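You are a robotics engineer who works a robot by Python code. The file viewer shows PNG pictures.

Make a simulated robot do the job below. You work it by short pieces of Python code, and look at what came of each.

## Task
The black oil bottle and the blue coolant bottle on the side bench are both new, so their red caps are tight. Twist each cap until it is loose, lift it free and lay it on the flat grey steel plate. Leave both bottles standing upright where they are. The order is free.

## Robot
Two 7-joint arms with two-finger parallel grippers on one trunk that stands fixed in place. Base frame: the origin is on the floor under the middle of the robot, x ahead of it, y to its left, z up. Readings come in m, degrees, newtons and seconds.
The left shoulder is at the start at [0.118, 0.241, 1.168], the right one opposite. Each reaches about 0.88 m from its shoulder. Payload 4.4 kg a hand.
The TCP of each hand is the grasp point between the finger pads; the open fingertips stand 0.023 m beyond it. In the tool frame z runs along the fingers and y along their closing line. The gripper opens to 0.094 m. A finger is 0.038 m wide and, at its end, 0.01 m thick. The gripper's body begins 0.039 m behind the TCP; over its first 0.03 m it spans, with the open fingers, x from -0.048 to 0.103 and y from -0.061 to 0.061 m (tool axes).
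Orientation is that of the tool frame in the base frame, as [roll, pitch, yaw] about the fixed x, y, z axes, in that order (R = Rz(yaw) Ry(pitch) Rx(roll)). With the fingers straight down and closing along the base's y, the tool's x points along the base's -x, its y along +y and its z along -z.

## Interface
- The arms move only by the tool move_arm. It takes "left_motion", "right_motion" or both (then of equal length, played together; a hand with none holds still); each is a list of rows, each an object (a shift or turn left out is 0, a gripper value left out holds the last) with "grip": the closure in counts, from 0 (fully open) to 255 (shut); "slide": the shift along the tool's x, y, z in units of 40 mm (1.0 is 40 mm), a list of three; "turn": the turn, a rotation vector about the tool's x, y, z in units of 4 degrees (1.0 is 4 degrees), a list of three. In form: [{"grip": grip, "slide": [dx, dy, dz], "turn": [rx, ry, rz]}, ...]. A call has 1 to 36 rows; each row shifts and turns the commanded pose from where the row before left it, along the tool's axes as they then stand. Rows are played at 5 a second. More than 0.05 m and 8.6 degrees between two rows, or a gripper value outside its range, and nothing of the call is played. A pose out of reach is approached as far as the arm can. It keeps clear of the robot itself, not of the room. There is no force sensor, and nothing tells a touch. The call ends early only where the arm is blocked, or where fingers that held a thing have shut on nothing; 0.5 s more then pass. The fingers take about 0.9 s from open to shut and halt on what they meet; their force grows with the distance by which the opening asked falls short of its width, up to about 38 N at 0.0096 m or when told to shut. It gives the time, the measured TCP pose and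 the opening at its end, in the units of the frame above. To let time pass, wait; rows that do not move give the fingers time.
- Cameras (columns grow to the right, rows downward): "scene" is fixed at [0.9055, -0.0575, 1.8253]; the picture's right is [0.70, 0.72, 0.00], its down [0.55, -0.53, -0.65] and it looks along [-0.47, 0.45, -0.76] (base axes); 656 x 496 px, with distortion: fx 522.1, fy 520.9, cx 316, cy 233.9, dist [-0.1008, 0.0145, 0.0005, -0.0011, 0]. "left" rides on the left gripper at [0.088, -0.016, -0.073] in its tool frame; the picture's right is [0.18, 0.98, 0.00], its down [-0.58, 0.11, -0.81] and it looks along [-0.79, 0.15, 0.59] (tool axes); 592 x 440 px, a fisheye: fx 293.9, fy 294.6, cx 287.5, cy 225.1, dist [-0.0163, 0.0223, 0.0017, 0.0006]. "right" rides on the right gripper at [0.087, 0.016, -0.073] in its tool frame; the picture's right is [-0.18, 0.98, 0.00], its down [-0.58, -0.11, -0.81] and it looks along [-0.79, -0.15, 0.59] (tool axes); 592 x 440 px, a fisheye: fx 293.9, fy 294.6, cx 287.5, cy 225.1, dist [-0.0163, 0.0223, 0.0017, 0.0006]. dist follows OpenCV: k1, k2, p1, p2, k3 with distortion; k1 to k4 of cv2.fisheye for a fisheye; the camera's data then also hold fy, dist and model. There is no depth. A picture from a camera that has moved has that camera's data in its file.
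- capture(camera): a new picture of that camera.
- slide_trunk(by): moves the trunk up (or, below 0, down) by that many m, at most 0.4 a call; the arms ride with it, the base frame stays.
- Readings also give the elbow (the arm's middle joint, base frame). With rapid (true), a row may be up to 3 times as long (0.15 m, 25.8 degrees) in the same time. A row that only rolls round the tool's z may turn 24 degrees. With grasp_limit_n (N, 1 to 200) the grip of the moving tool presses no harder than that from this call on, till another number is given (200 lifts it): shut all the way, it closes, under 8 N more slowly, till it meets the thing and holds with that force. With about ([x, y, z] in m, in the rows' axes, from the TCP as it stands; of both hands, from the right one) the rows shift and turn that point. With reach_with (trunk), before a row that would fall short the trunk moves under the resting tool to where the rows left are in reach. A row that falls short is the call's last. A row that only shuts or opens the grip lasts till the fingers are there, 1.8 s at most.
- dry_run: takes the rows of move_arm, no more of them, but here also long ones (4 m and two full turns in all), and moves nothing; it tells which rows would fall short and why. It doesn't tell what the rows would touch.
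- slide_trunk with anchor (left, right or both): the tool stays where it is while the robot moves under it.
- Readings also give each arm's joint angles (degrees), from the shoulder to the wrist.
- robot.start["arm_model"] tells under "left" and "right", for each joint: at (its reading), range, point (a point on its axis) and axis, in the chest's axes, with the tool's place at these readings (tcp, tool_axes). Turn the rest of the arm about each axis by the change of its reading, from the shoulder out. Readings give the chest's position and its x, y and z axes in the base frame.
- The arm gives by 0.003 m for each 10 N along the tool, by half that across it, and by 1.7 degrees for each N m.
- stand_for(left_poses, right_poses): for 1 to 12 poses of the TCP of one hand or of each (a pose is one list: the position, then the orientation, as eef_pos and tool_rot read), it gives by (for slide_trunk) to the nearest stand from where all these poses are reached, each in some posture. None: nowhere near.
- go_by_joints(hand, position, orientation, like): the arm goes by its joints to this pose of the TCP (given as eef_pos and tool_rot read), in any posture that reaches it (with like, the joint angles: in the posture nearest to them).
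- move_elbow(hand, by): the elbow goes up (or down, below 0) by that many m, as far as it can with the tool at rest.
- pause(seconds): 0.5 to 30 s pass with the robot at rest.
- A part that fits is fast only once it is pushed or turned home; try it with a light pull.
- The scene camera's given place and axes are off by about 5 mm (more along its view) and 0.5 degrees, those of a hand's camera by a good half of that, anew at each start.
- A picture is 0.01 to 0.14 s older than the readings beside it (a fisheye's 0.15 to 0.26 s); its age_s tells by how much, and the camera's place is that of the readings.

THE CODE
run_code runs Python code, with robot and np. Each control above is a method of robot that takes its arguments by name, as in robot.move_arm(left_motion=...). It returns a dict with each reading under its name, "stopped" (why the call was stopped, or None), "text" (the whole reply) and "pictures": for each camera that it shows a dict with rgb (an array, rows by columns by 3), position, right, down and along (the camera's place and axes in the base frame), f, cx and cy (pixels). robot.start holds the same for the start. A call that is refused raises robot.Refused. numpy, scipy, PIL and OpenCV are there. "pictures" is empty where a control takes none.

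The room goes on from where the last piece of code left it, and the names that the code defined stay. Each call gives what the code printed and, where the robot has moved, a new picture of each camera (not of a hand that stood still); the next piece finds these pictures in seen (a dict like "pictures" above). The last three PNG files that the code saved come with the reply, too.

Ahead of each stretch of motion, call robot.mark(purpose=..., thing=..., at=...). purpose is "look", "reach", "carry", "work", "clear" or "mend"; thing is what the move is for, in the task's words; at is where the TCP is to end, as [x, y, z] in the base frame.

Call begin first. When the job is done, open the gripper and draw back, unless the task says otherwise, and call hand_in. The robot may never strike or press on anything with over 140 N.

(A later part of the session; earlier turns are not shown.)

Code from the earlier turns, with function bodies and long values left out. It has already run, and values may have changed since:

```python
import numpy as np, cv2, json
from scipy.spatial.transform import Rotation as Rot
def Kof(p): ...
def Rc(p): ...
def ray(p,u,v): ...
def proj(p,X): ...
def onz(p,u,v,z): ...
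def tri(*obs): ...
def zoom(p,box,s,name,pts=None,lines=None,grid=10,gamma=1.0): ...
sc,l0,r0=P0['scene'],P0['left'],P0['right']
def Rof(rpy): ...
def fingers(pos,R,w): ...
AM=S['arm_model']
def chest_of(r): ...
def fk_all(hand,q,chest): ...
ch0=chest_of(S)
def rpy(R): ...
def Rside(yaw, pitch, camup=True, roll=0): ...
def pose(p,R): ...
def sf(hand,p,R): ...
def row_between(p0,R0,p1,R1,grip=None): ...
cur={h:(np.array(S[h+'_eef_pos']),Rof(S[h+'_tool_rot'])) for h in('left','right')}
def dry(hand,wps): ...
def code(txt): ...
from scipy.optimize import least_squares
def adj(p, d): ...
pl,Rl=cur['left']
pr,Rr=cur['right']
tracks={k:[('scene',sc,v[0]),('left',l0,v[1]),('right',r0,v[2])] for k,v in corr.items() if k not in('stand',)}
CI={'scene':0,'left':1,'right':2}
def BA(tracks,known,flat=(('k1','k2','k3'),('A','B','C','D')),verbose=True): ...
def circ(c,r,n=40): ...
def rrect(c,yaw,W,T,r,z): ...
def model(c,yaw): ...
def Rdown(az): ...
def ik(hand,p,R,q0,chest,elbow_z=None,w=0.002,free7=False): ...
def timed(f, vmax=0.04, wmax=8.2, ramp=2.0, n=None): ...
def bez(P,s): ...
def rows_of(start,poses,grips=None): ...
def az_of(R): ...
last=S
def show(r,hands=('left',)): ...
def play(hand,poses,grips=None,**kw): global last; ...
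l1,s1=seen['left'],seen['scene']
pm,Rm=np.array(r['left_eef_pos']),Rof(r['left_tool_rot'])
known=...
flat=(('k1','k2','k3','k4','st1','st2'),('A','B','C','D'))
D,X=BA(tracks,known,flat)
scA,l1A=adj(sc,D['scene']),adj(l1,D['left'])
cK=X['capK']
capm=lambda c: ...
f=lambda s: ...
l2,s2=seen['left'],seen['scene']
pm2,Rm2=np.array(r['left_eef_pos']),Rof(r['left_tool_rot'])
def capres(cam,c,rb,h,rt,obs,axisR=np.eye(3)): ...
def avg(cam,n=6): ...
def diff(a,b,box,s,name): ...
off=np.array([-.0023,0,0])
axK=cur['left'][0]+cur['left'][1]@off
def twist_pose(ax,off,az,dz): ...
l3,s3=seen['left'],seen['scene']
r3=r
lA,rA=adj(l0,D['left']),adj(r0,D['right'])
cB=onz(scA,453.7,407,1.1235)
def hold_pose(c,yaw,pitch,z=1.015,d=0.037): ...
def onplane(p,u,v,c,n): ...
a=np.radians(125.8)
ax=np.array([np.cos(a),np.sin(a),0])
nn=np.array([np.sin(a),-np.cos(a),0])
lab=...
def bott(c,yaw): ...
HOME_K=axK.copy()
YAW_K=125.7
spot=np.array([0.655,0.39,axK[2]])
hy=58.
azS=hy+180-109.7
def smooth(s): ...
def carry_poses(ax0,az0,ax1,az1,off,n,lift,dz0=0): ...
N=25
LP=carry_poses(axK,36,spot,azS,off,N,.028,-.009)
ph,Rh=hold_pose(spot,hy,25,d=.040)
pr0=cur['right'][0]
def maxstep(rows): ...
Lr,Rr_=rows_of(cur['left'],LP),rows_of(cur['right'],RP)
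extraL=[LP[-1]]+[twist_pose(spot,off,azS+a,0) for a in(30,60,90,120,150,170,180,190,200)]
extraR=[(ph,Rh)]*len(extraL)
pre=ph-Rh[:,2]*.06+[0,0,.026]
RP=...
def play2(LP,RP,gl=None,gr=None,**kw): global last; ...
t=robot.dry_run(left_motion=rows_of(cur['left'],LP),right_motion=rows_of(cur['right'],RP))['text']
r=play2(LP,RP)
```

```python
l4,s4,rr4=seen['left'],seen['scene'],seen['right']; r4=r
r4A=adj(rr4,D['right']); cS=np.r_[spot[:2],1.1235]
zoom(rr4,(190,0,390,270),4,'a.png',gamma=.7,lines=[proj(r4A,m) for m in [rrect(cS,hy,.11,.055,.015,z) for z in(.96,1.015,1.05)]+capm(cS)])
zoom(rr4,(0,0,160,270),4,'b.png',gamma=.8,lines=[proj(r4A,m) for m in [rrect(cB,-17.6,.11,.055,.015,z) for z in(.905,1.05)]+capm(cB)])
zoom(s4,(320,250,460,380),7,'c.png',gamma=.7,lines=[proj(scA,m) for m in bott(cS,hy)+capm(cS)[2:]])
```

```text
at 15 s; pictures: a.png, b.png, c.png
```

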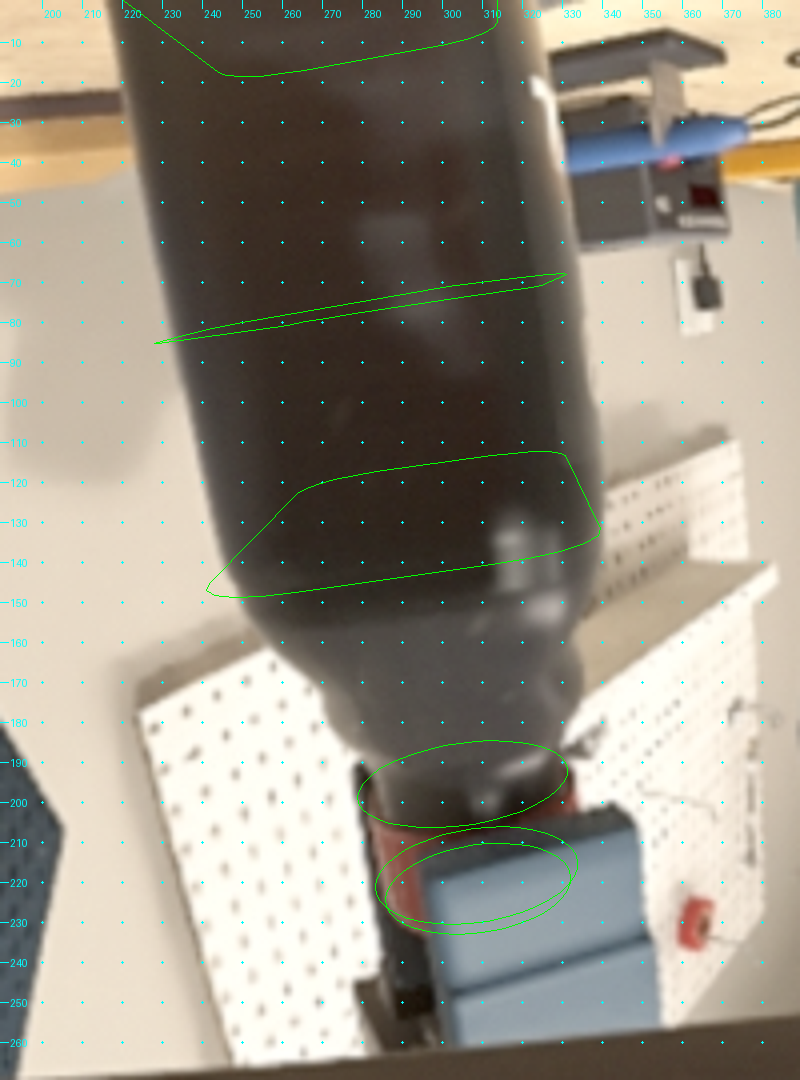

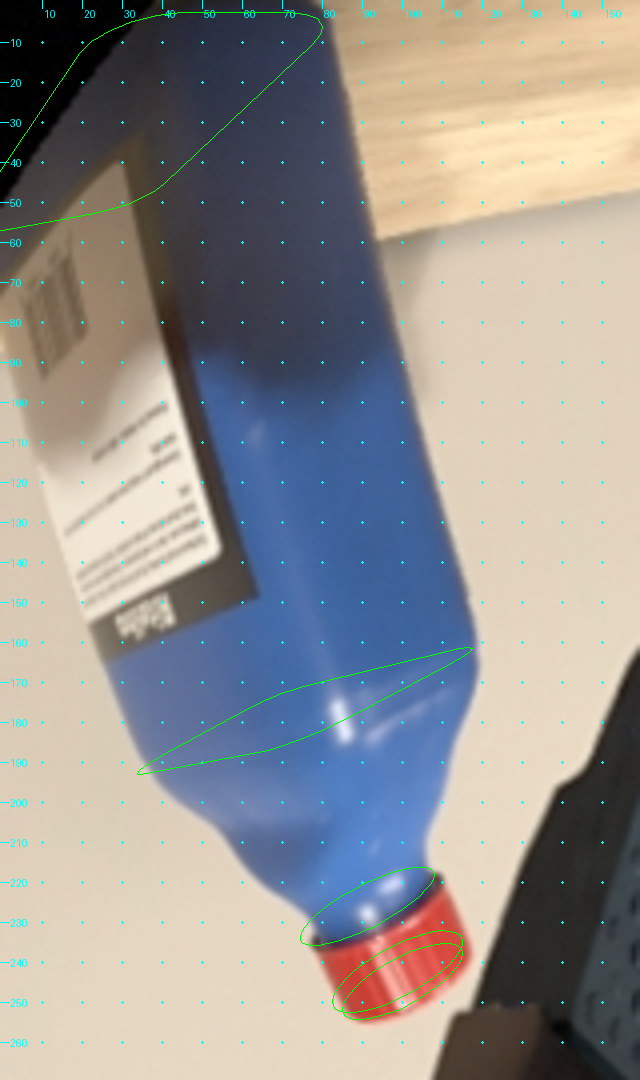

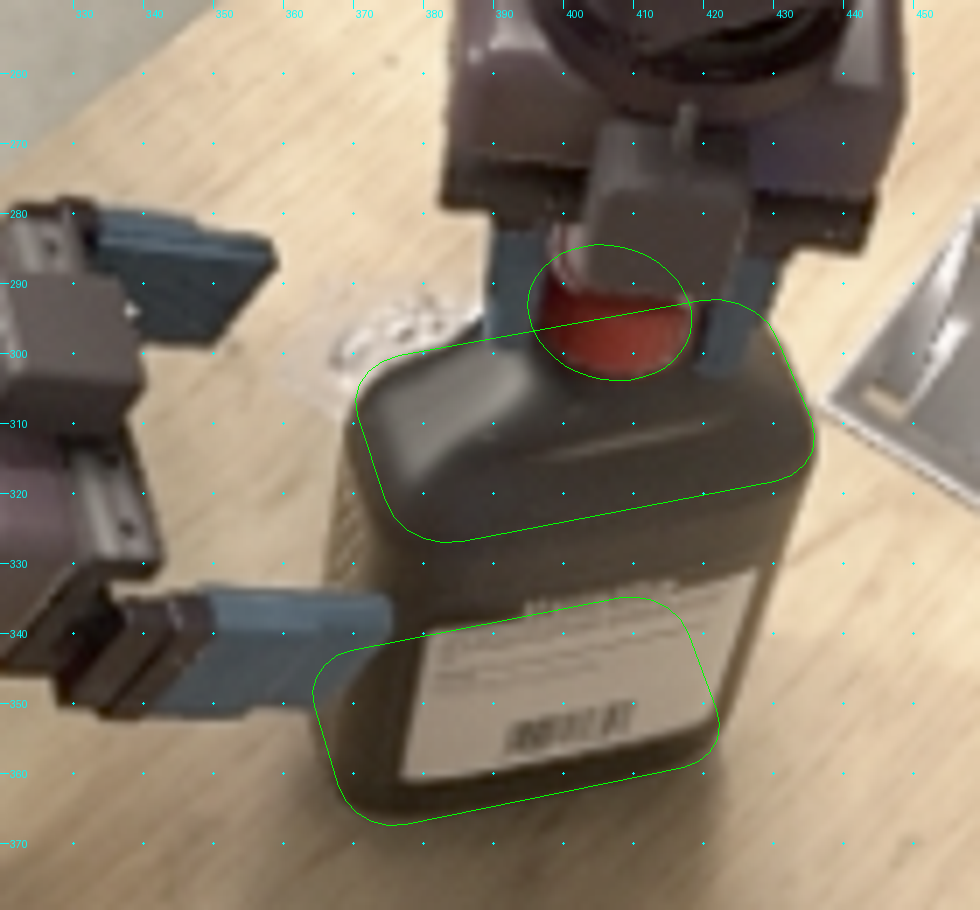

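```python
ph2=ph+Rh[:,1]*.0008; p0=cur['right'][0]
f=lambda s:(bez([p0,p0+Rh[:,2]*.035,ph2],s),Rh)
poses=[f(s) for s in timed(f,vmax=0.02)]
t=dry('right',poses)['text'];print(t); assert 'every row' in t
robot.mark(purpose='reach',thing='body of the black oil bottle',at=[float(x) for x in ph2])
r=play('right',poses+[poses[-1]],list(np.linspace(0,35,len(poses)))+[255])
print(r['left_eef_pos'],r['left_tool_rot'])
if r['stopped'] is None and 0.048<r['right_gripper_width']<0.06:
    robot.mark(purpose='work',thing='red cap of the black oil bottle',at=[float(x) for x in spot])
    poses=[twist_pose(spot,off,azS+a,a/360*.003) for a in(2,5,9,14,20,27,34,40)]
    r=play('left',poses); show(r,('right',))
```

```text
every row is in reach
t 18.2 stopped None chest [0.1135, 0.0003, 1.1569]
right pos [0.6326, 0.3567, 1.0155] cmd [0.6331 0.3565 1.015 ] err mm [-0.5  0.2  0.5] rot err [-0. -0.  0.] az -122.0 w 0.0564 q [108.0, 6.8, -81.8, 72.8, -148.6, 33.6, -114.2] elbow [0.5114, -0.1076, 1.1373]
{"right joints allow a turn about the tool's z of": [100.0, -20.0]}
[0.6542, 0.3926, 1.1259] [-179.9, -0.1, 128.1]
t 20.2 stopped None chest [0.1135, 0.0003, 1.1569]
left pos [0.6525, 0.3916, 1.1288] cmd [0.6527 0.3905 1.1275] err mm [-0.2  1.1  1.3] rot err [ 0.16  0.27 -0.  ] az 168.3 w 0.0386 q [-47.6, 133.5, 68.4, 86.6, 115.1, -84.1, 14.0] elbow [0.3301, 0.5145, 1.3102]
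{"left joints allow a turn about the tool's z of": [180.0, -160.0]}
t 20.2 stopped None chest [0.1135, 0.0003, 1.1569]
right pos [0.6325, 0.3563, 1.0155] cmd [0.6331 0.3565 1.015 ] err mm [-0.6 -0.2  0.5] rot err [ 0.15  0.05 -0.13] az -122.4 w 0.0564 q [107.8, 6.9, -81.7, 73.0, -149.1, 33.6, -114.0] elbow [0.5125, -0.1101, 1.1366]
{"left joints allow a turn about the tool's z of": [180.0, -160.0]}
at 20 s; pictures: scene, right, left
```

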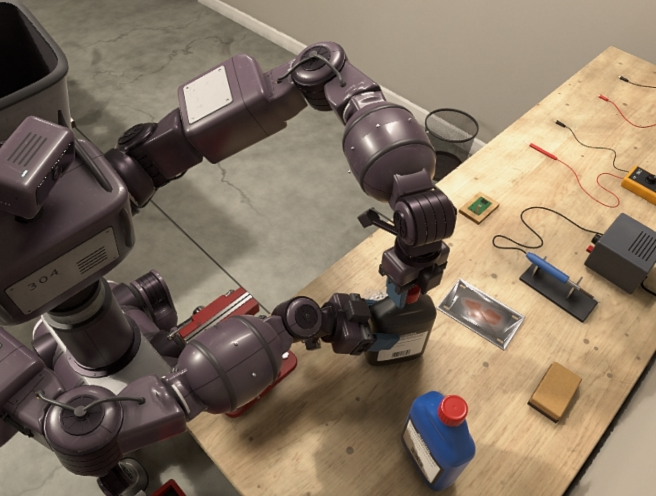

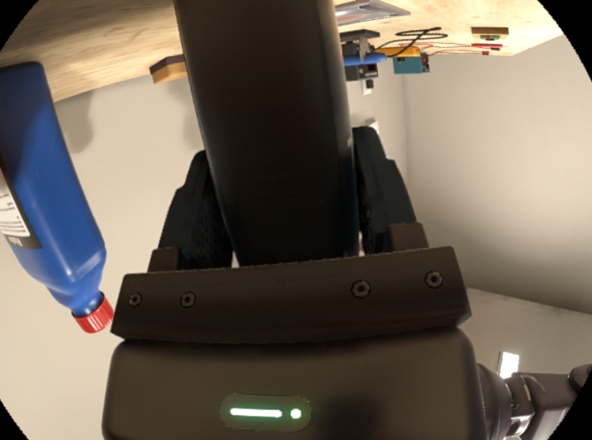

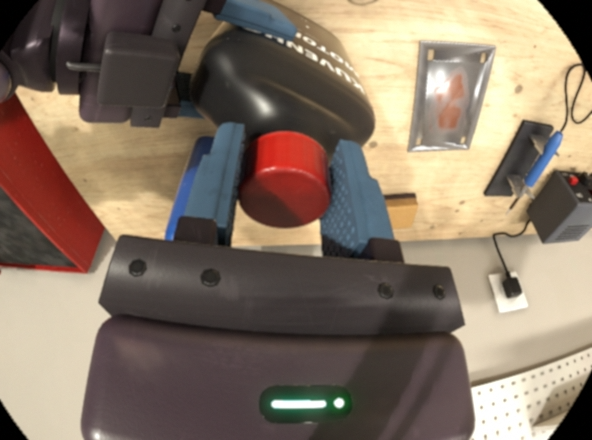

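```python
l5=seen['left']; r5=r
def ramp(a0,a1,step,rp=2):
    m=1
    while True:
        k=np.arange(m); w=np.minimum(1,np.minimum(k+1,m-k)/(rp+1))
        if w.sum()*step>=abs(a1-a0): break
        m+=1
    return a0+(a1-a0)*np.cumsum(w)/w.sum()
try:
    poses=[twist_pose(spot,off,azS+a,.0005+a/360*.004) for a in ramp(40,194,16)]
    r=play('left',poses)
except robot.Refused as e:
    print('refused',e)
    poses=[twist_pose(spot,off,azS+a,.0005+a/360*.004) for a in ramp(40,194,8.5,1)]
    r=play('left',poses)
show(r,('right',))
```

```text
t 23.0 stopped None chest [0.1134, 0.0003, 1.1571]
left pos [0.6571, 0.3905, 1.1291] cmd [0.6568 0.3886 1.1298] err mm [ 0.3  1.9 -0.7] rot err [0.56 0.07 0.1 ] az -37.6 w 0.0386 q [-38.3, 136.3, 55.0, 86.0, 120.5, -80.1, 165.9] elbow [0.3325, 0.5008, 1.3388]
{"left joints allow a turn about the tool's z of": [340.0, -10.0]}
t 23.0 stopped None chest [0.1134, 0.0003, 1.1571]
right pos [0.6312, 0.3569, 1.0153] cmd [0.6331 0.3565 1.015 ] err mm [-1.9  0.4  0.3] rot err [ 0.2   0.32 -0.28] az -123.1 w 0.0564 q [107.8, 6.8, -81.7, 72.8, -148.6, 33.6, -114.0] elbow [0.514, -0.1076, 1.1366]
{"left joints allow a turn about the tool's z of": [340.0, -10.0]}
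at 23 s; pictures: scene, left
```

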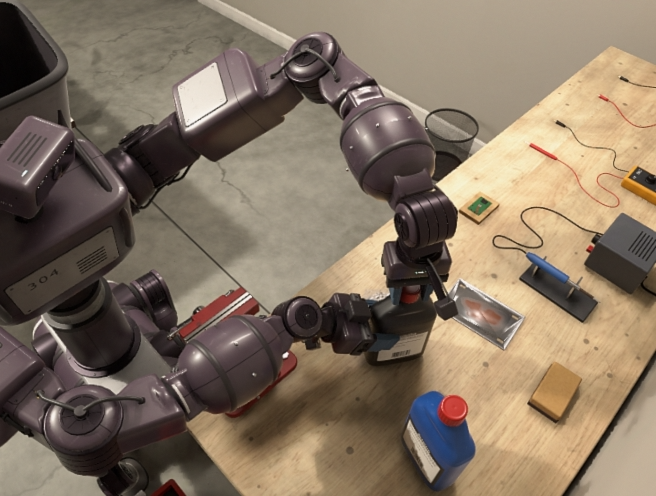

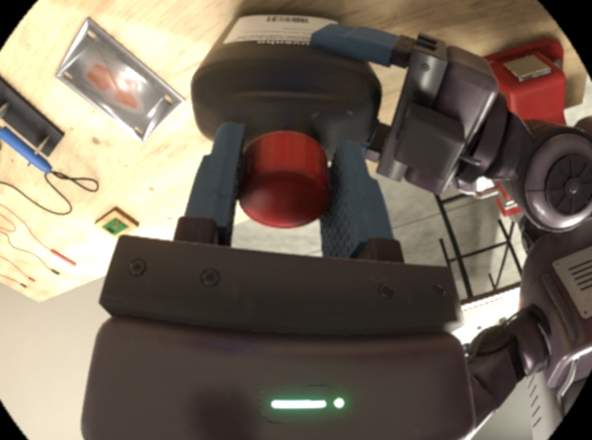

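```python
l6=seen['left']; r6=r
ax2=np.array([0.6544,0.3908,1.1299]); Z=np.zeros(3)
a_hi=azS+194; a_lo=a_hi-300
p0=cur['left'][0]; A=ramp(a_hi,a_lo,23.5,1)
poses=[cur['left']]+[(p0+(ax2-p0)*min(1,(k+1)/4),Rdown(a)) for k,a in enumerate(A)]
poses+= [poses[-1]]
grips=[95]*(len(poses)-1)+[255]
robot.mark(purpose='work',thing='red cap of the black oil bottle',at=[float(x) for x in ax2])
r=play('left',poses,grips); l7=r['pictures'].get('left'); r7=r
assert r['stopped'] is None and 0.036<r['left_gripper_width']<0.042
poses=[twist_pose(ax2,Z,a_lo+a,a/360*.004+min(1,a/170)*.002) for a in ramp(0,170,18)]
r=play('left',poses); show(r,('right',))
```

```text
t 28.0 stopped None chest [0.1136, 0.0002, 1.1565]
left pos [0.6543, 0.3918, 1.1293] cmd [0.6544 0.3908 1.1299] err mm [-0.1  1.  -0.6] rot err [ 0.19  0.08 -0.  ] az 22.3 w 0.0383 q [-50.5, 133.3, 72.5, 86.0, 113.7, -85.5, -131.6] elbow [0.3312, 0.5165, 1.3047]
{"left joints allow a turn about the tool's z of": [40.0, -310.0]}
t 30.8 stopped None chest [0.1137, 0.0006, 1.1563]
left pos [0.6531, 0.391, 1.1331] cmd [0.6544 0.3908 1.1338] err mm [-1.3  0.2 -0.7] rot err [ 0.17  0.14 -0.1 ] az -167.8 w 0.0383 q [-39.7, 135.1, 58.2, 86.3, 119.3, -81.6, 36.3] elbow [0.3307, 0.506, 1.3293]
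{"left joints allow a turn about the tool's z of": [210.0, -140.0]}
t 30.8 stopped None chest [0.1137, 0.0006, 1.1563]
right pos [0.632, 0.3572, 1.0141] cmd [0.6331 0.3565 1.015 ] err mm [-1.1  0.7 -0.9] rot err [-0.26 -0.04 -0.26] az -121.9 w 0.0564 q [108.3, 6.8, -81.9, 73.0, -148.5, 33.8, -114.2] elbow [0.512, -0.1071, 1.1366]
{"left joints allow a turn about the tool's z of": [210.0, -140.0]}
at 31 s; pictures: scene, left
```

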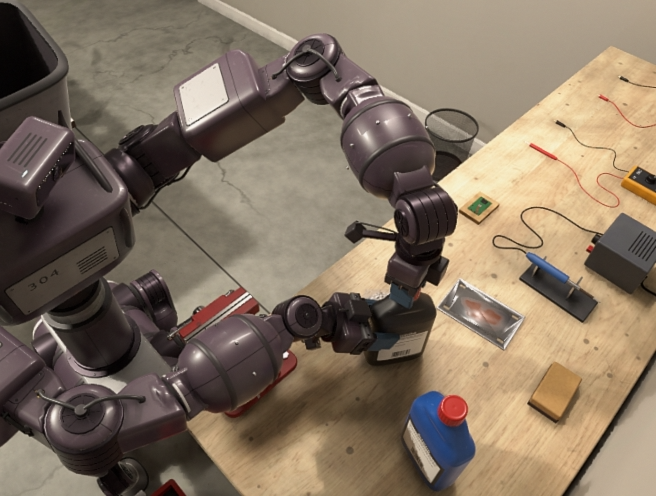

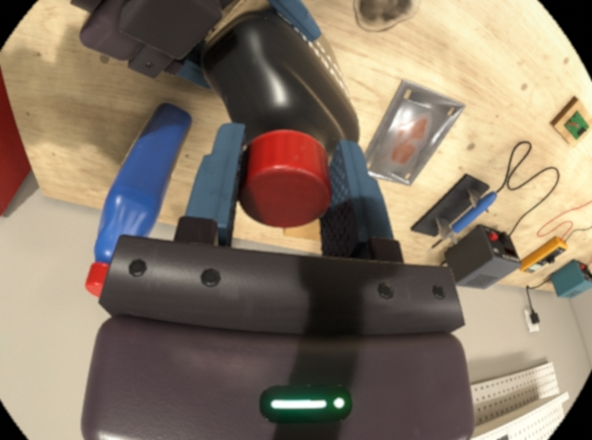

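```python
l8,s8=seen['left'],seen['scene']; r8=r
z0=cur['left'][0][2]-ax2[2]; a0=a_lo+170
poses=[twist_pose(ax2,Z,a0+24*s,z0+.006*s) for s in(.2,.5,.8,1)]
r=play('left',poses); show(r,('right',))
```

```text
t 31.9 stopped None chest [0.1135, 0.0005, 1.1563]
left pos [0.6531, 0.3919, 1.138] cmd [0.6544 0.3908 1.1398] err mm [-1.3  1.1 -1.8] rot err [ 0.06 -0.08 -0.2 ] az -143.9 w 0.0383 q [-37.0, 135.6, 55.1, 86.0, 121.0, -81.2, 59.3] elbow [0.3293, 0.5022, 1.3389]
{"left joints allow a turn about the tool's z of": [230.0, -120.0]}
t 31.9 stopped None chest [0.1135, 0.0005, 1.1563]
right pos [0.632, 0.3572, 1.0141] cmd [0.6331 0.3565 1.015 ] err mm [-1.1  0.7 -0.9] rot err [-0.26 -0.04 -0.26] az -121.9 w 0.0564 q [108.2, 6.8, -81.9, 72.9, -148.5, 33.8, -114.3] elbow [0.512, -0.1071, 1.1366]
{"left joints allow a turn about the tool's z of": [230.0, -120.0]}
at 32 s; pictures: scene, left
```

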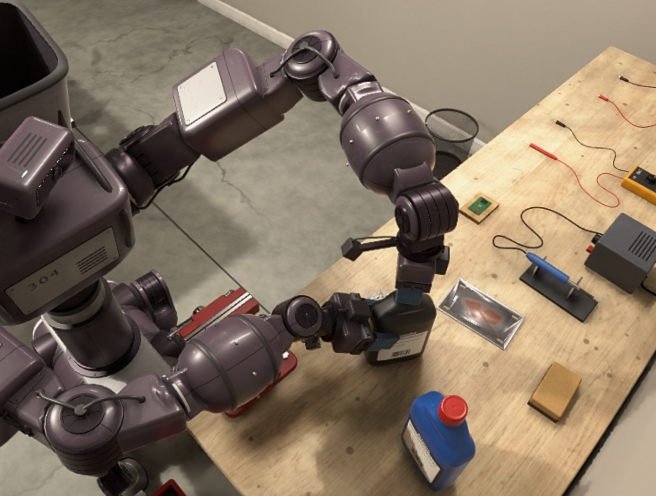

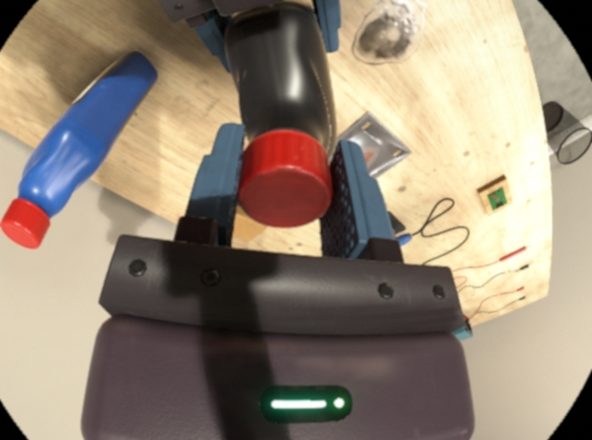

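```python
l9,s9=seen['left'],seen['scene']; r9=r
diff(s9,s8,(340,260,460,380),6,'a.png')
zoom(l5,(395,25,510,165),7,'b.png')
zoom(l6,(45,10,195,150),7,'c.png')
```

```text
at 32 s; pictures: a.png, b.png, c.png
```

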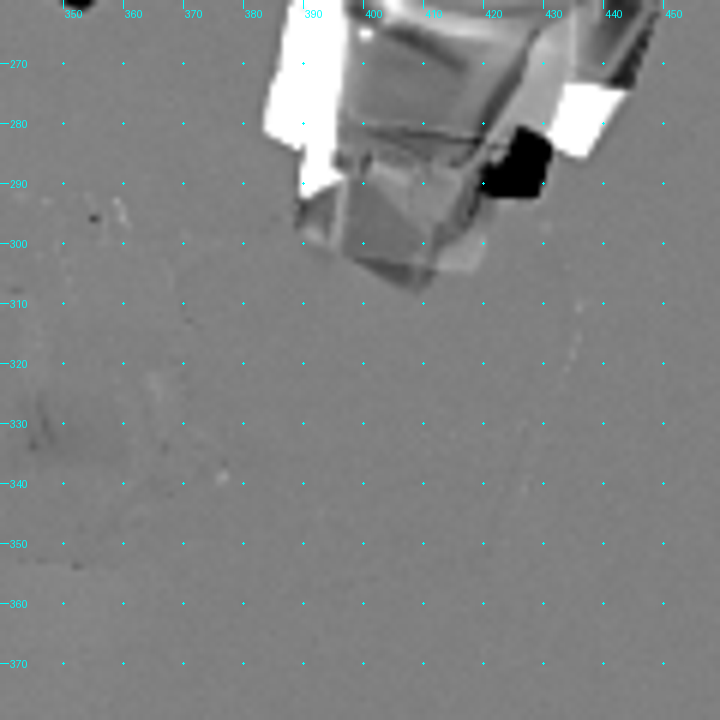

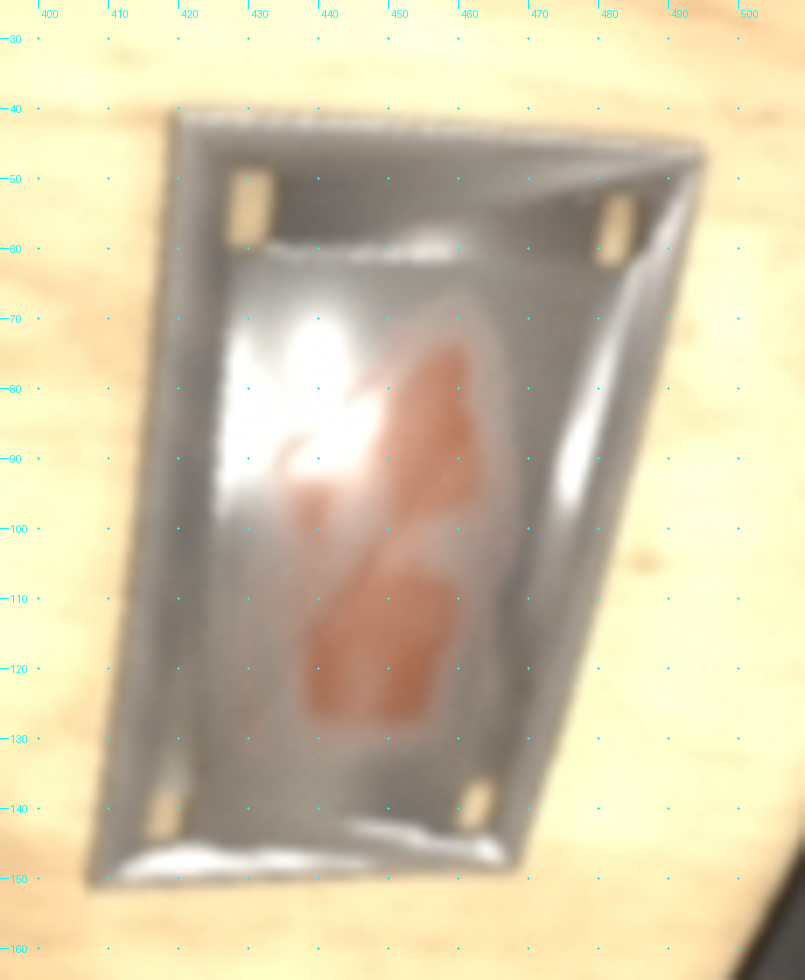

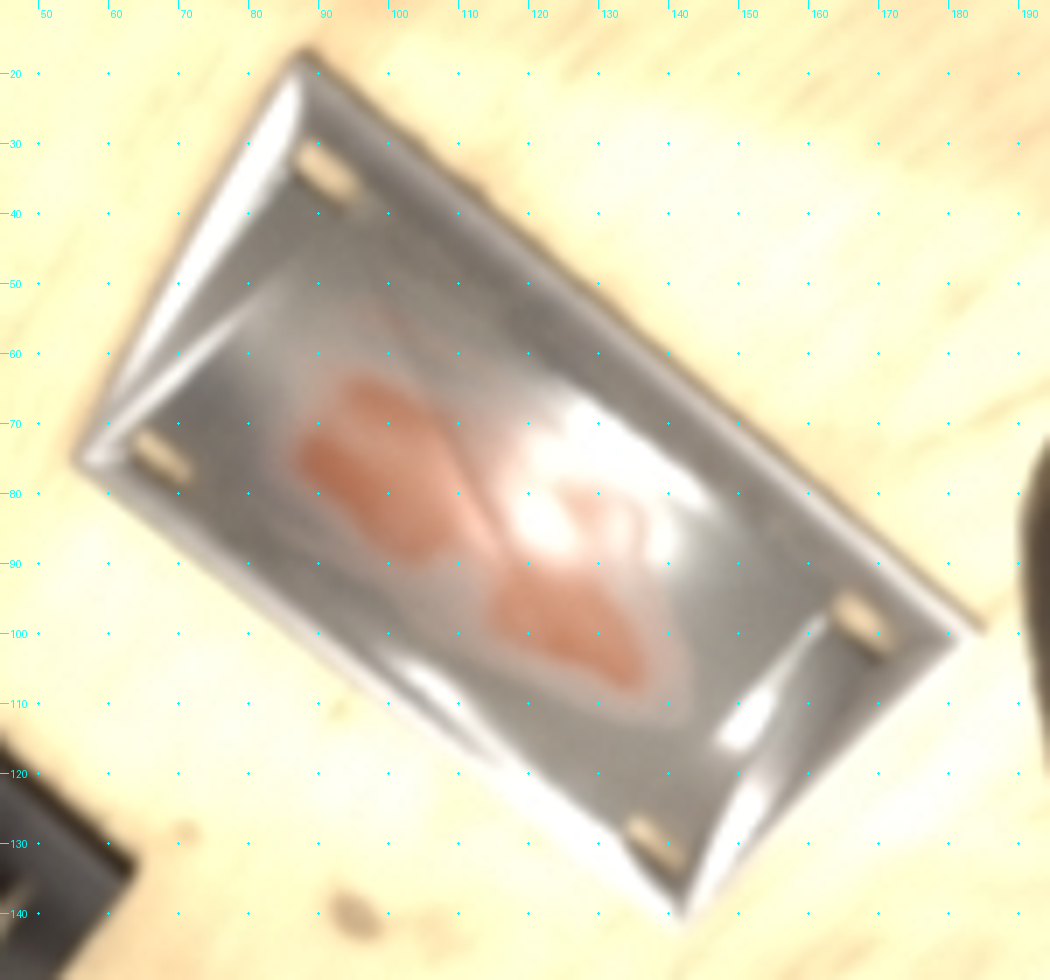

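```python
zoom(l8,(355,70,475,195),7,'a.png')
zoom(l9,(0,180,80,260),10,'b.png',lines=[proj(adj(l9,D['left']),m) for m in capm(cB)])
pm9,Rm9=np.array(r9['left_eef_pos']),Rof(r9['left_tool_rot'])
zoom(l9,(200,105,380,255),6,'c.png',lines=[proj(adj(l9,D['left']),m) for m in capm(pm9+Rm9@[-.002,0,.004])],gamma=.8)
```

```text
at 32 s; pictures: a.png, b.png, c.png
```

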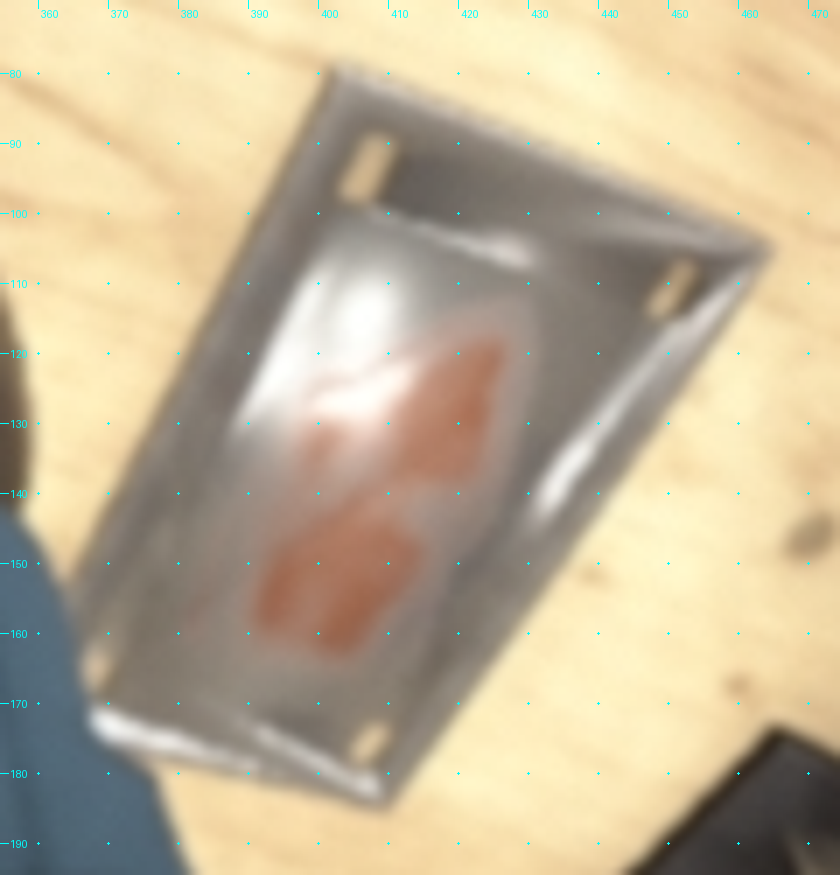

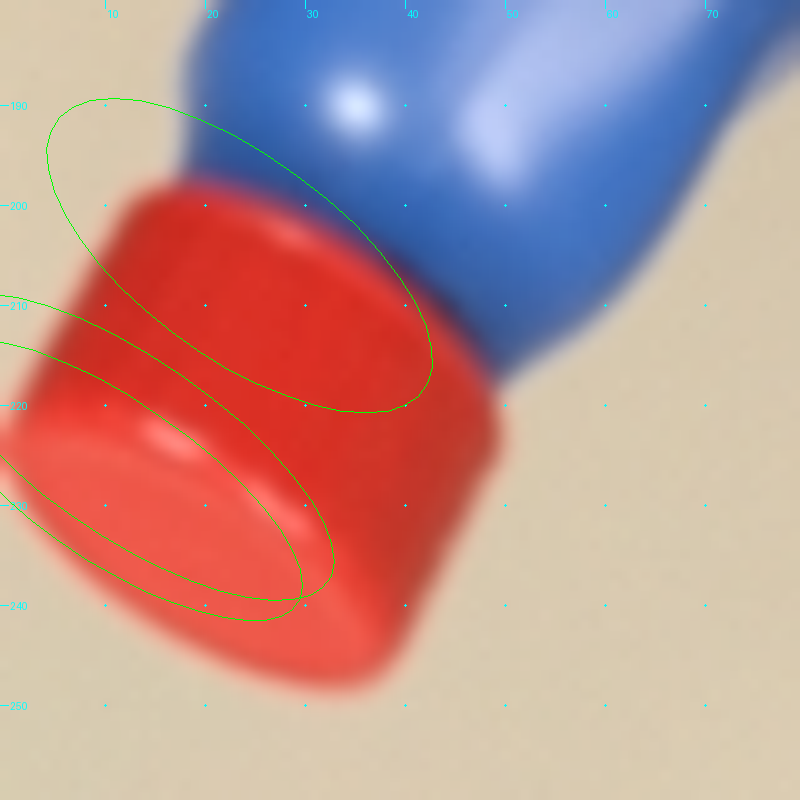

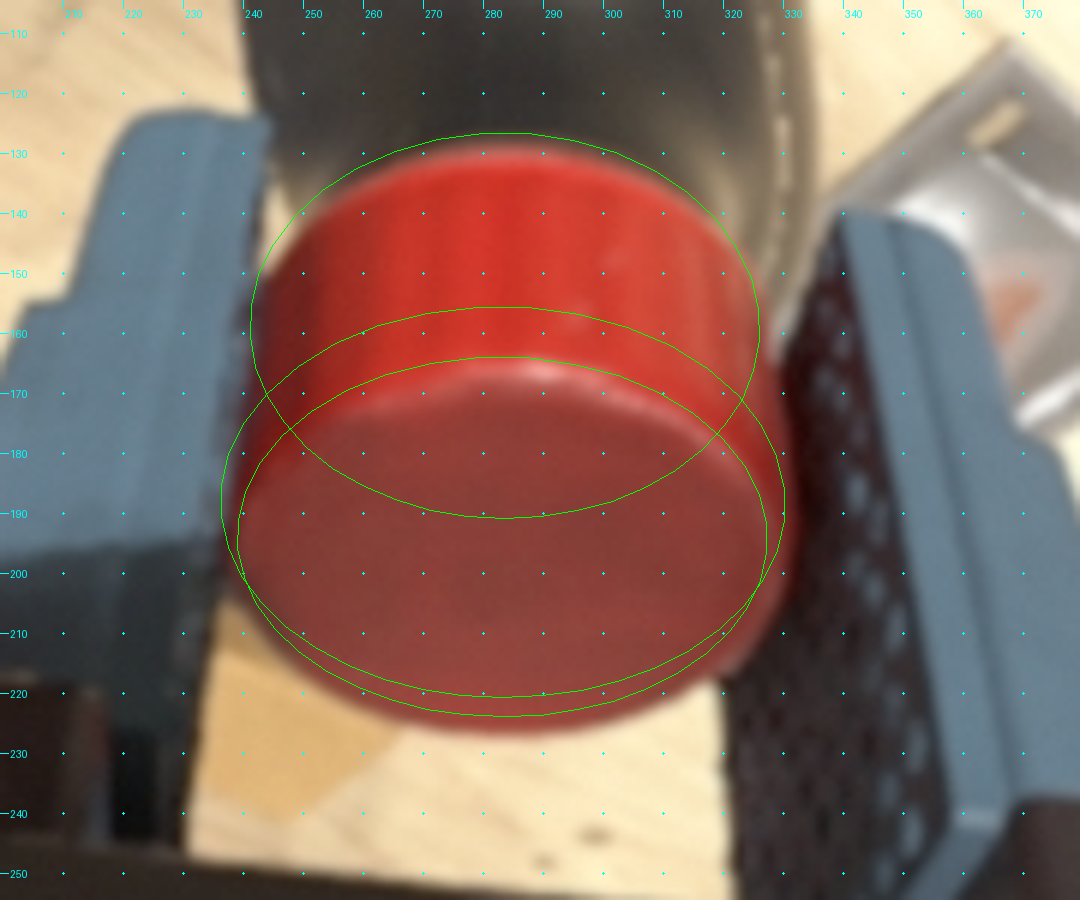

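```python
c=robot.capture(camera='left'); l9b=c['pictures']['left']; print(c['text'],l9['age_s'],l9b['age_s'],l9['position'],l9b['position'],l9['along'],l9b['along'])
diff(l9b,l9,(0,0,592,440),2,'a.png')
for nm,p,obs in [('l5',l5,{'A':(418.3,39.7),'B':(495.7,45.3),'C':(469,149.5),'D':(406.3,152)}),('l6',l6,{'A':(186,99.7),'B':(142,143),'C':(54.3,75.7),'D':(87.7,15.5),'k1':(95.3,140.3)}),('l8',l8,{'A':(401.7,77.8),'B':(465.7,104.3),'C':(410,186),'k1':(470.3,146)}),('l9',l9,{'A':(367.3,110.7)})]:
    print(nm,{k:(proj(adj(p,D['left']),X[k])[0]-uv).round(1) for k,uv in obs.items()})
zoom(l9b,(0,180,80,260),10,'b.png',lines=[proj(adj(l9b,D['left']),m) for m in capm(cB)])
```

```text
taken 0.231 0.231 [0.5922 0.3275 1.2126] [0.5922 0.3275 1.2126] [ 0.5539  0.5863 -0.5911] [ 0.5539  0.5863 -0.5911]
l5 {'A': array([-0. ,  2.3]), 'B': array([-3.4,  3.2]), 'C': array([-4.5,  0.6]), 'D': array([-2. , -0.1])}
l6 {'A': array([-3.4, -3.8]), 'B': array([-4.7, -6.6]), 'C': array([ -2. , -10.9]), 'D': array([ 0.6, -8.2]), 'k1': array([-5.5, -7.2])}
l8 {'A': array([-4.1,  5.1]), 'B': array([-9. ,  6.4]), 'C': array([-10.6,   2.4]), 'k1': array([-9.2,  6.4])}
l9 {'A': array([-1.1,  1.8])}
at 32 s; pictures: a.png, b.png
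```

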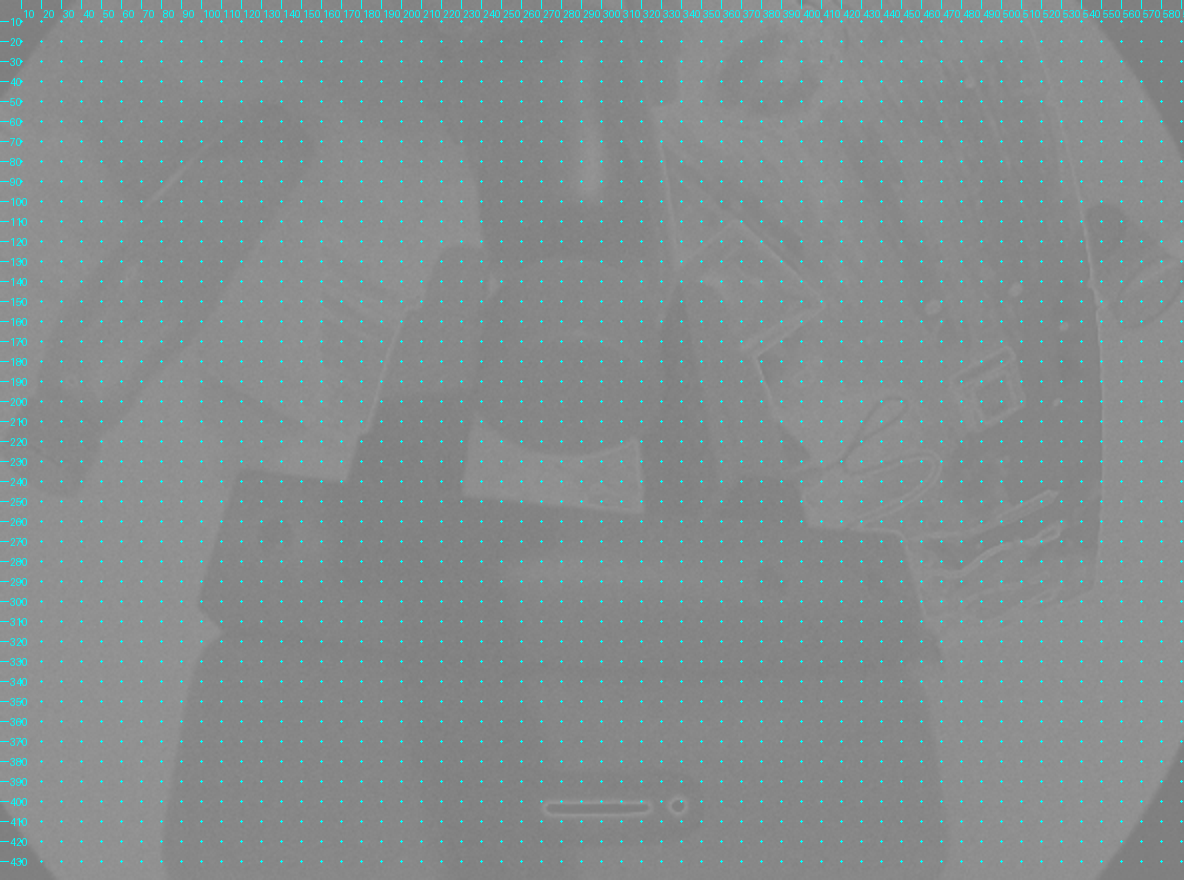

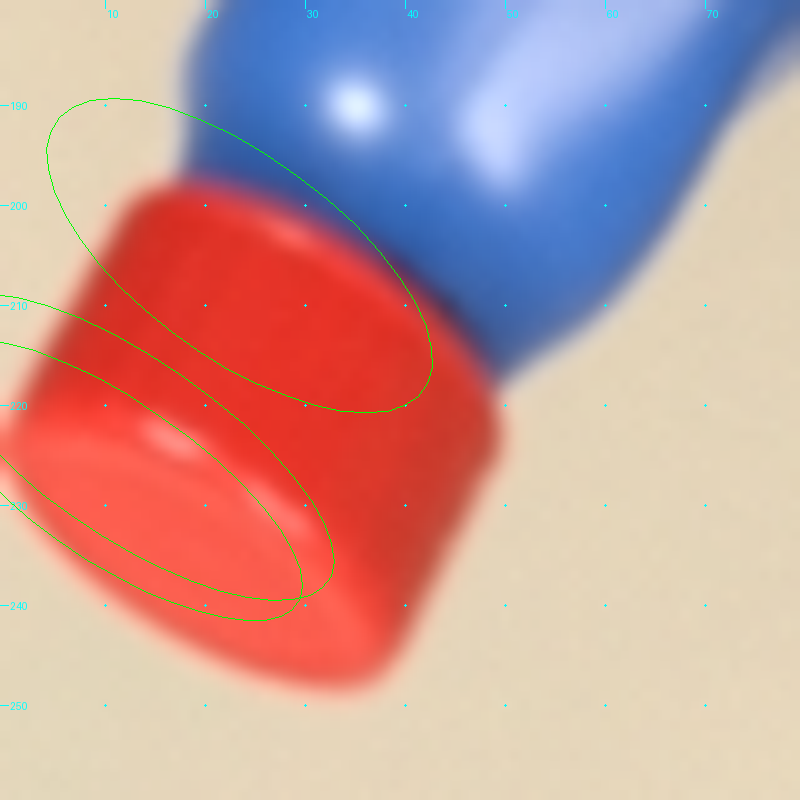

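```python
def moved(p,d,tcp):
    # d: base-frame shift and rotation about the TCP
    R=cv2.Rodrigues(np.array(d[3:],float))[0]; q=dict(p); q['position']=tcp+R@(p['position']-tcp)+d[:3]
    for k in('right','down','along'): q[k]=R@p[k]
    return q
def BA2(tracks,known,flat,pics):
    names=list(tracks); ids=[id(p) for p,_,_ in pics]; nP=len(pics); o=18+6*nP
    x0=np.concatenate([np.zeros(o)]+[tri(*[(p,*uv) for c,p,uv in tracks[n]])[0] for n in names])
    sig=np.concatenate([[.004,.004,.007]+[np.radians(.4)]*3+([.002]*3+[np.radians(.25)]*3)*2]+[np.r_[s[:3],np.radians(s[3:])] for _,_,s in pics])
    def res(x):
        r=[x[:o]/sig]; X={n:x[o+3*i:o+3+3*i] for i,n in enumerate(names)}; cache={}
        def cam(c,p,mv=True):
            if (id(p),mv) not in cache:
                q=adj(p,x[6*CI[c]:6*CI[c]+6])
                if mv and id(p) in ids:
                    i=ids.index(id(p)); q=moved(q,x[18+6*i:24+6*i],np.array(pics[i][1]))
                cache[id(p),mv]=q
            return cache[id(p),mv]
        for n in names:
            for c,p,uv in tracks[n]: r.append((proj(cam(c,p),X[n])[0]-uv)/0.6)
        for c,p,Xk,uv in known: r.append((proj(cam(c,p,False),Xk)[0]-uv)/1.0)
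        for g in flat:
            zs=np.array([X[n][2] for n in g]); r.append((zs-zs.mean())/0.0007)
        return np.concatenate(r)
    s=least_squares(res,x0,x_scale=0.003,loss='soft_l1',f_scale=2,max_nfev=25)
    sd=np.sqrt(np.diag(np.linalg.inv(s.jac.T@s.jac)))
    D={c:s.x[6*i:6*i+6] for c,i in CI.items()}; X={n:s.x[o+3*i:o+3+3*i] for i,n in enumerate(names)}
    print('cost',s.cost,len(s.fun))
    for c in D: print(c,D[c][:3],np.degrees(D[c][3:]))
    for i in range(nP): print(i,s.x[18+6*i:21+6*i],np.degrees(s.x[21+6*i:24+6*i]))
    for i,n in enumerate(names): print(n,X[n],sd[o+3*i:o+3+3*i])
    return D,X
for p,obs in [(l5,{'A':(418.3,39.7),'B':(495.7,45.3),'C':(469,149.5),'D':(406.3,152)}),(l6,{'A':(186,99.7),'B':(142,143),'C':(54.3,75.7),'D':(87.7,15.5),'k1':(95.3,140.3)}),(l8,{'A':(401.7,77.8),'B':(465.7,104.3),'C':(410,186),'k1':(470.3,146)}),(l9,{'A':(367.3,110.7),'k1':(459,153.5)}),
   (l2,{'st1':(439,90.7),'st2':(463,97.7),'k4':(455.6,107.1),'capK':(283,199.5)})]:
    for k,uv in obs.items(): tracks[k].append(('left',p,uv))
tracks['capB']=[('scene',sc,(453.9,406.8)),('left',l9,(17.5,235.5)),('right',rr4,(101.3,245.3))]
n0=[.0007]*3+[.15]*3
pics=[(l0,pl,n0),(r0,pr,n0),(l1,pm,[.001,.001,.005,.15,.15,2]),(l2,pm2,n0),(l5,r5['left_eef_pos'],n0[:5]+[3]),(l6,r6['left_eef_pos'],n0[:5]+[3]),(l8,r8['left_eef_pos'],n0[:5]+[3]),(l9,pm9,n0[:5]+[3]),(rr4,r4['right_eef_pos'],n0)]
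D,X=BA2(tracks,known,flat,pics)
```

```text
cost 313.7410350183591 244
scene [-0.0037  0.0041  0.0052] [ 0.59   -0.0298 -0.143 ]
left [0.0013 0.002  0.0009] [0.2751 0.0675 0.0365]
right [-0.0002  0.0011 -0.0018] [-0.0462  0.027  -0.006 ]
0 [-0.0001 -0.      0.0002] [0.0281 0.0028 0.0071]
1 [0.     0.0002 0.0001] [ 0.0374 -0.0006  0.0398]
2 [-0.0004  0.0011  0.0038] [-0.0368 -0.0164  0.9707]
3 [ 0.0002 -0.0007  0.0002] [ 0.0061 -0.0168  0.0161]
4 [ 0.0001  0.0003 -0.0002] [-0.0193  0.0484 -0.9918]
5 [ 0.0001 -0.0002 -0.0002] [-0.1013 -0.0163 -2.5246]
6 [ 0.0003 -0.0003 -0.0003] [-0.1425 -0.0274 -3.0333]
7 [-0.      0.0009  0.0004] [ 0.0643  0.007  -3.0833]
8 [ 0.     -0.0002 -0.    ] [ 0.0117  0.0068 -0.0425]
A [0.6499 0.532  0.9029] [0.0008 0.0009 0.0015]
B [0.6374 0.6306 0.9031] [0.001  0.0013 0.0016]
C [0.7947 0.6496 0.9037] [0.0013 0.0015 0.0016]
D [0.8063 0.5508 0.9032] [0.0011 0.0012 0.0016]
k1 [0.6868 0.693  0.9003] [0.0012 0.0015 0.0015]
k2 [0.7979 0.4997 0.9002] [0.0013 0.0013 0.0015]
k3 [0.917  0.691  0.9002] [0.0016 0.0018 0.0015]
blk [0.9007 0.4883 0.9022] [0.0015 0.0016 0.0021]
bolt [0.5175 0.2279 0.9192] [0.001  0.0009 0.0017]
lab1 [0.4822 0.594  0.933 ] [0.0019 0.0021 0.0034]
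lab2 [0.4823 0.5947 1.0126] [0.0018 0.002  0.0028]
capK [0.4791 0.6466 1.1241] [0.0012 0.0008 0.0013]
st1 [0.5167 0.4629 0.9004] [0.0008 0.0008 0.0014]
st2 [0.5301 0.4274 0.9   ] [0.0009 0.0009 0.0014]
k4 [0.5138 0.4255 0.9   ] [0.0009 0.0009 0.0015]
capB [0.8302 0.2755 1.1251] [0.0014 0.0012 0.0011]
at 32 s; pictures: none, as the robot has not moved
```

```python
tracks['k1']=[t for t in tracks['k1'] if t[1] is not l9]
import io,contextlib
with contextlib.redirect_stdout(io.StringIO()) as buf: D,X=BA2(tracks,known,flat,pics)
print('\n'.join(l for l in buf.getvalue().splitlines() if l.split()[0] in('cost','A','B','C','D','k1','capK','capB')))
scA=adj(sc,D['scene'])
def sim(hand,q,poses,chest=ch0):
    q=np.array(q,float); rg=np.array(AM[hand]['range'],float); out=[]
    for p,R in poses:
        for it in range(12):
            pp,RR,pts,axs=fk_all(hand,q,chest)
            J=np.r_[np.cross(axs,pp-pts).T,axs.T]; e=np.r_[p-pp,Rot.from_matrix(R@RR.T).as_rotvec()]
            dq=np.degrees(J.T@np.linalg.solve(J@J.T+1e-5*np.eye(6),e))
            q=np.clip(q+dq*(.5 if it<6 else 1),rg[:,0],rg[:,1])
        out.append((q.copy(),fk_all(hand,q,chest)[2]))
    return out
print('check',sim('left',r3['left_joint angles'],LP)[-1][0],r4['left_joint angles'])
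def bottle_pts(c,yaw):
    return np.concatenate([rrect(c,yaw,.11,.057,.015,z) for z in np.arange(.9,1.06,.015)]+[rrect(c,yaw,.09,.05,.02,1.072)]+[circ([c[0],c[1],z],.02,16) for z in(1.09,1.105,1.125)])
def segd(P,a,b):
    t=np.clip((P-a)@(b-a)/((b-a)@(b-a)),0,1); return np.linalg.norm(P-(a+t[:,None]*(b-a)),axis=1).min()
def clear(P,simout,poses,hand='left'):
    o=[]
    for (q,pts),(p,R) in zip(simout,poses):
        e,w=pts[3],pts[5]; u=(e-w)/np.linalg.norm(e-w); sy=-.016 if hand=='left' else .016
        o.append([segd(P,pts[1],e)-.07,segd(P,e,w)-.055,segd(P,w+u*.12,w+u*.18)-.068,segd(P,p+R@[.03,0,-.09],p+R@[.098,sy,-.08])-.022])
    return np.min(o,0).round(3)
pc=np.mean([X[k] for k in 'ABCD'],0); pu=(X['C']+X['D']-X['A']-X['B']); pu/=np.linalg.norm(pu); print(pc,pu)
def to_plate(p0,az0,tg,az1,top):
    P=[p0,np.r_[p0[:2],top],np.r_[p0[:2],top+.02],np.r_[tg[:2],top+.02],np.r_[tg[:2],top-.08],tg+[0,0,.05],tg]
    return lambda s:(bez(P,s),Rdown(az0+(az1-az0)*smooth((s-.15)/.65)))
azc=a0+24
for d in(.032,-.034):
    tg=pc+pu*d; tg[2]=.929
    f=to_plate(cur['left'][0],azc,tg,178,1.2); poses=[f(s) for s in timed(f,vmax=.03,ramp=3)]
    so=sim('left',r9['left_joint angles'],poses)
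    print(d,tg,len(poses),so[-1][0],so[-1][1][3],'spot',clear(bottle_pts(spot,hy),so,poses),'home',clear(bottle_pts(HOME_K,YAW_K),so,poses)); print(dry('left',poses)['text'])
print([np.round(p[0],3).tolist() for p in poses])
```

```text
cost 23.597449951903222 242
A [0.6501 0.5324 0.9023] [0.0007 0.0009 0.0015]
B [0.6384 0.6314 0.9027] [0.001  0.0013 0.0015]
C [0.7962 0.6501 0.9032] [0.0013 0.0015 0.0016]
D [0.8076 0.5511 0.9027] [0.0011 0.0012 0.0016]
k1 [0.6889 0.6934 0.9005] [0.0012 0.0014 0.0015]
capK [0.4793 0.6468 1.1241] [0.0012 0.0008 0.0013]
capB [0.8324 0.2786 1.1247] [0.0013 0.0011 0.001 ]
check [-49.9039 133.3126  71.2227  86.275  114.0867 -84.6244 -25.7142] [-49.6, 133.2, 70.8, 86.2, 114.4, -84.6, -26.0]
[0.7231 0.5913 0.9027] [0.9931 0.1176 0.003 ]
0.032 [0.7549 0.595  0.929 ] 19 [-66.     147.      33.451   25.7329 163.9788 -70.2718 -28.4542] [0.3972 0.482  1.2394] spot [0.204 0.13  0.139 0.09 ] home [0.129 0.071 0.058 0.111]
left hand would fall short: row 11, 12, 13, 15, 16, 18 (row 11: joint 1, 2 at its end (1 is at the shoulder); short by 0.018 m and 2.0 degrees; another posture of the arm reaches the last pose; with reach_with the robot looks for a place from which the rows are in reach)
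-0.034 [0.6893 0.5873 0.929 ] 18 [-66.     144.9693  41.4954  52.9665 141.9219 -60.7095 -16.4905] [0.3905 0.4884 1.2433] spot [0.218 0.089 0.088 0.09 ] home [0.129 0.062 0.049 0.054]
every row is in reach
[[0.654, 0.391, 1.147], [0.655, 0.392, 1.161], [0.656, 0.4, 1.181], [0.66, 0.424, 1.194], [0.665, 0.453, 1.195], [0.67, 0.48, 1.189], [0.675, 0.506, 1.176], [0.679, 0.528, 1.159], [0.682, 0.547, 1.137], [0.685, 0.561, 1.112], [0.687, 0.572, 1.086], [0.688, 0.579, 1.058], [0.689, 0.583, 1.03], [0.689, 0.586, 1.001], [0.689, 0.587, 0.972], [0.689, 0.587, 0.951], [0.689, 0.587, 0.936], [0.689, 0.587, 0.929]]
at 32 s; pictures: scene
```

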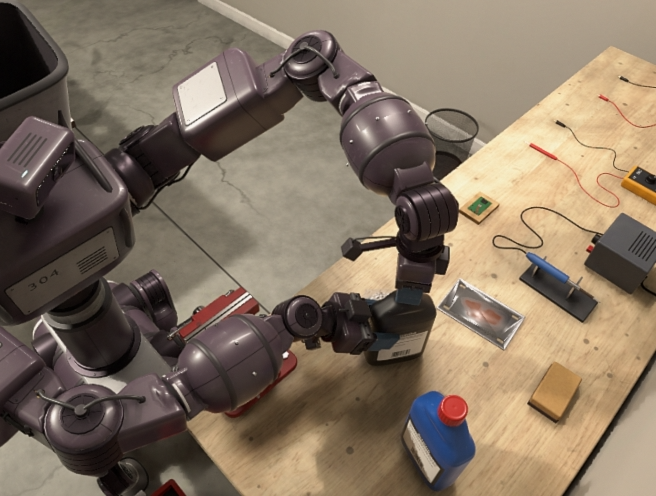

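```python
tg1=pc+pu*-.037; tg1[2]=.9285
f=to_plate(cur['left'][0],azc,tg1,178,1.195); poses=[f(s) for s in timed(f,vmax=.03,ramp=3)]
poses=poses[:-1]+[(tg1+[0,0,.002],poses[-1][1]),poses[-1]]
t=dry('left',poses)['text'];print(t); assert 'every row' in t
robot.mark(purpose='carry',thing='red cap of the black oil bottle, to the steel plate',at=[float(x) for x in tg1])
r=play('left',poses); show(r,('right',))
```

```text
every row is in reach
t 36.0 stopped None chest [0.1131, 0.0003, 1.1574]
left pos [0.6853, 0.5864, 0.9283] cmd [0.6863 0.5869 0.9285] err mm [-1.  -0.5 -0.2] rot err [ 0.2  -0.11  0.  ] az 178.0 w 0.0383 q [-66.8, 144.5, 41.1, 54.2, 141.5, -60.0, -16.1] elbow [0.387, 0.4901, 1.2407]
{"left joints allow a turn about the tool's z of": [150.0, -190.0]}
t 36.0 stopped None chest [0.1131, 0.0003, 1.1574]
right pos [0.6316, 0.3573, 1.0141] cmd [0.6331 0.3565 1.015 ] err mm [-1.5  0.8 -0.9] rot err [-0.24 -0.2  -0.23] az -121.6 w 0.0564 q [108.1, 6.7, -82.0, 72.7, -148.5, 33.6, -114.3] elbow [0.5133, -0.1049, 1.135]
{"left joints allow a turn about the tool's z of": [150.0, -190.0]}
at 36 s; pictures: scene, left
```

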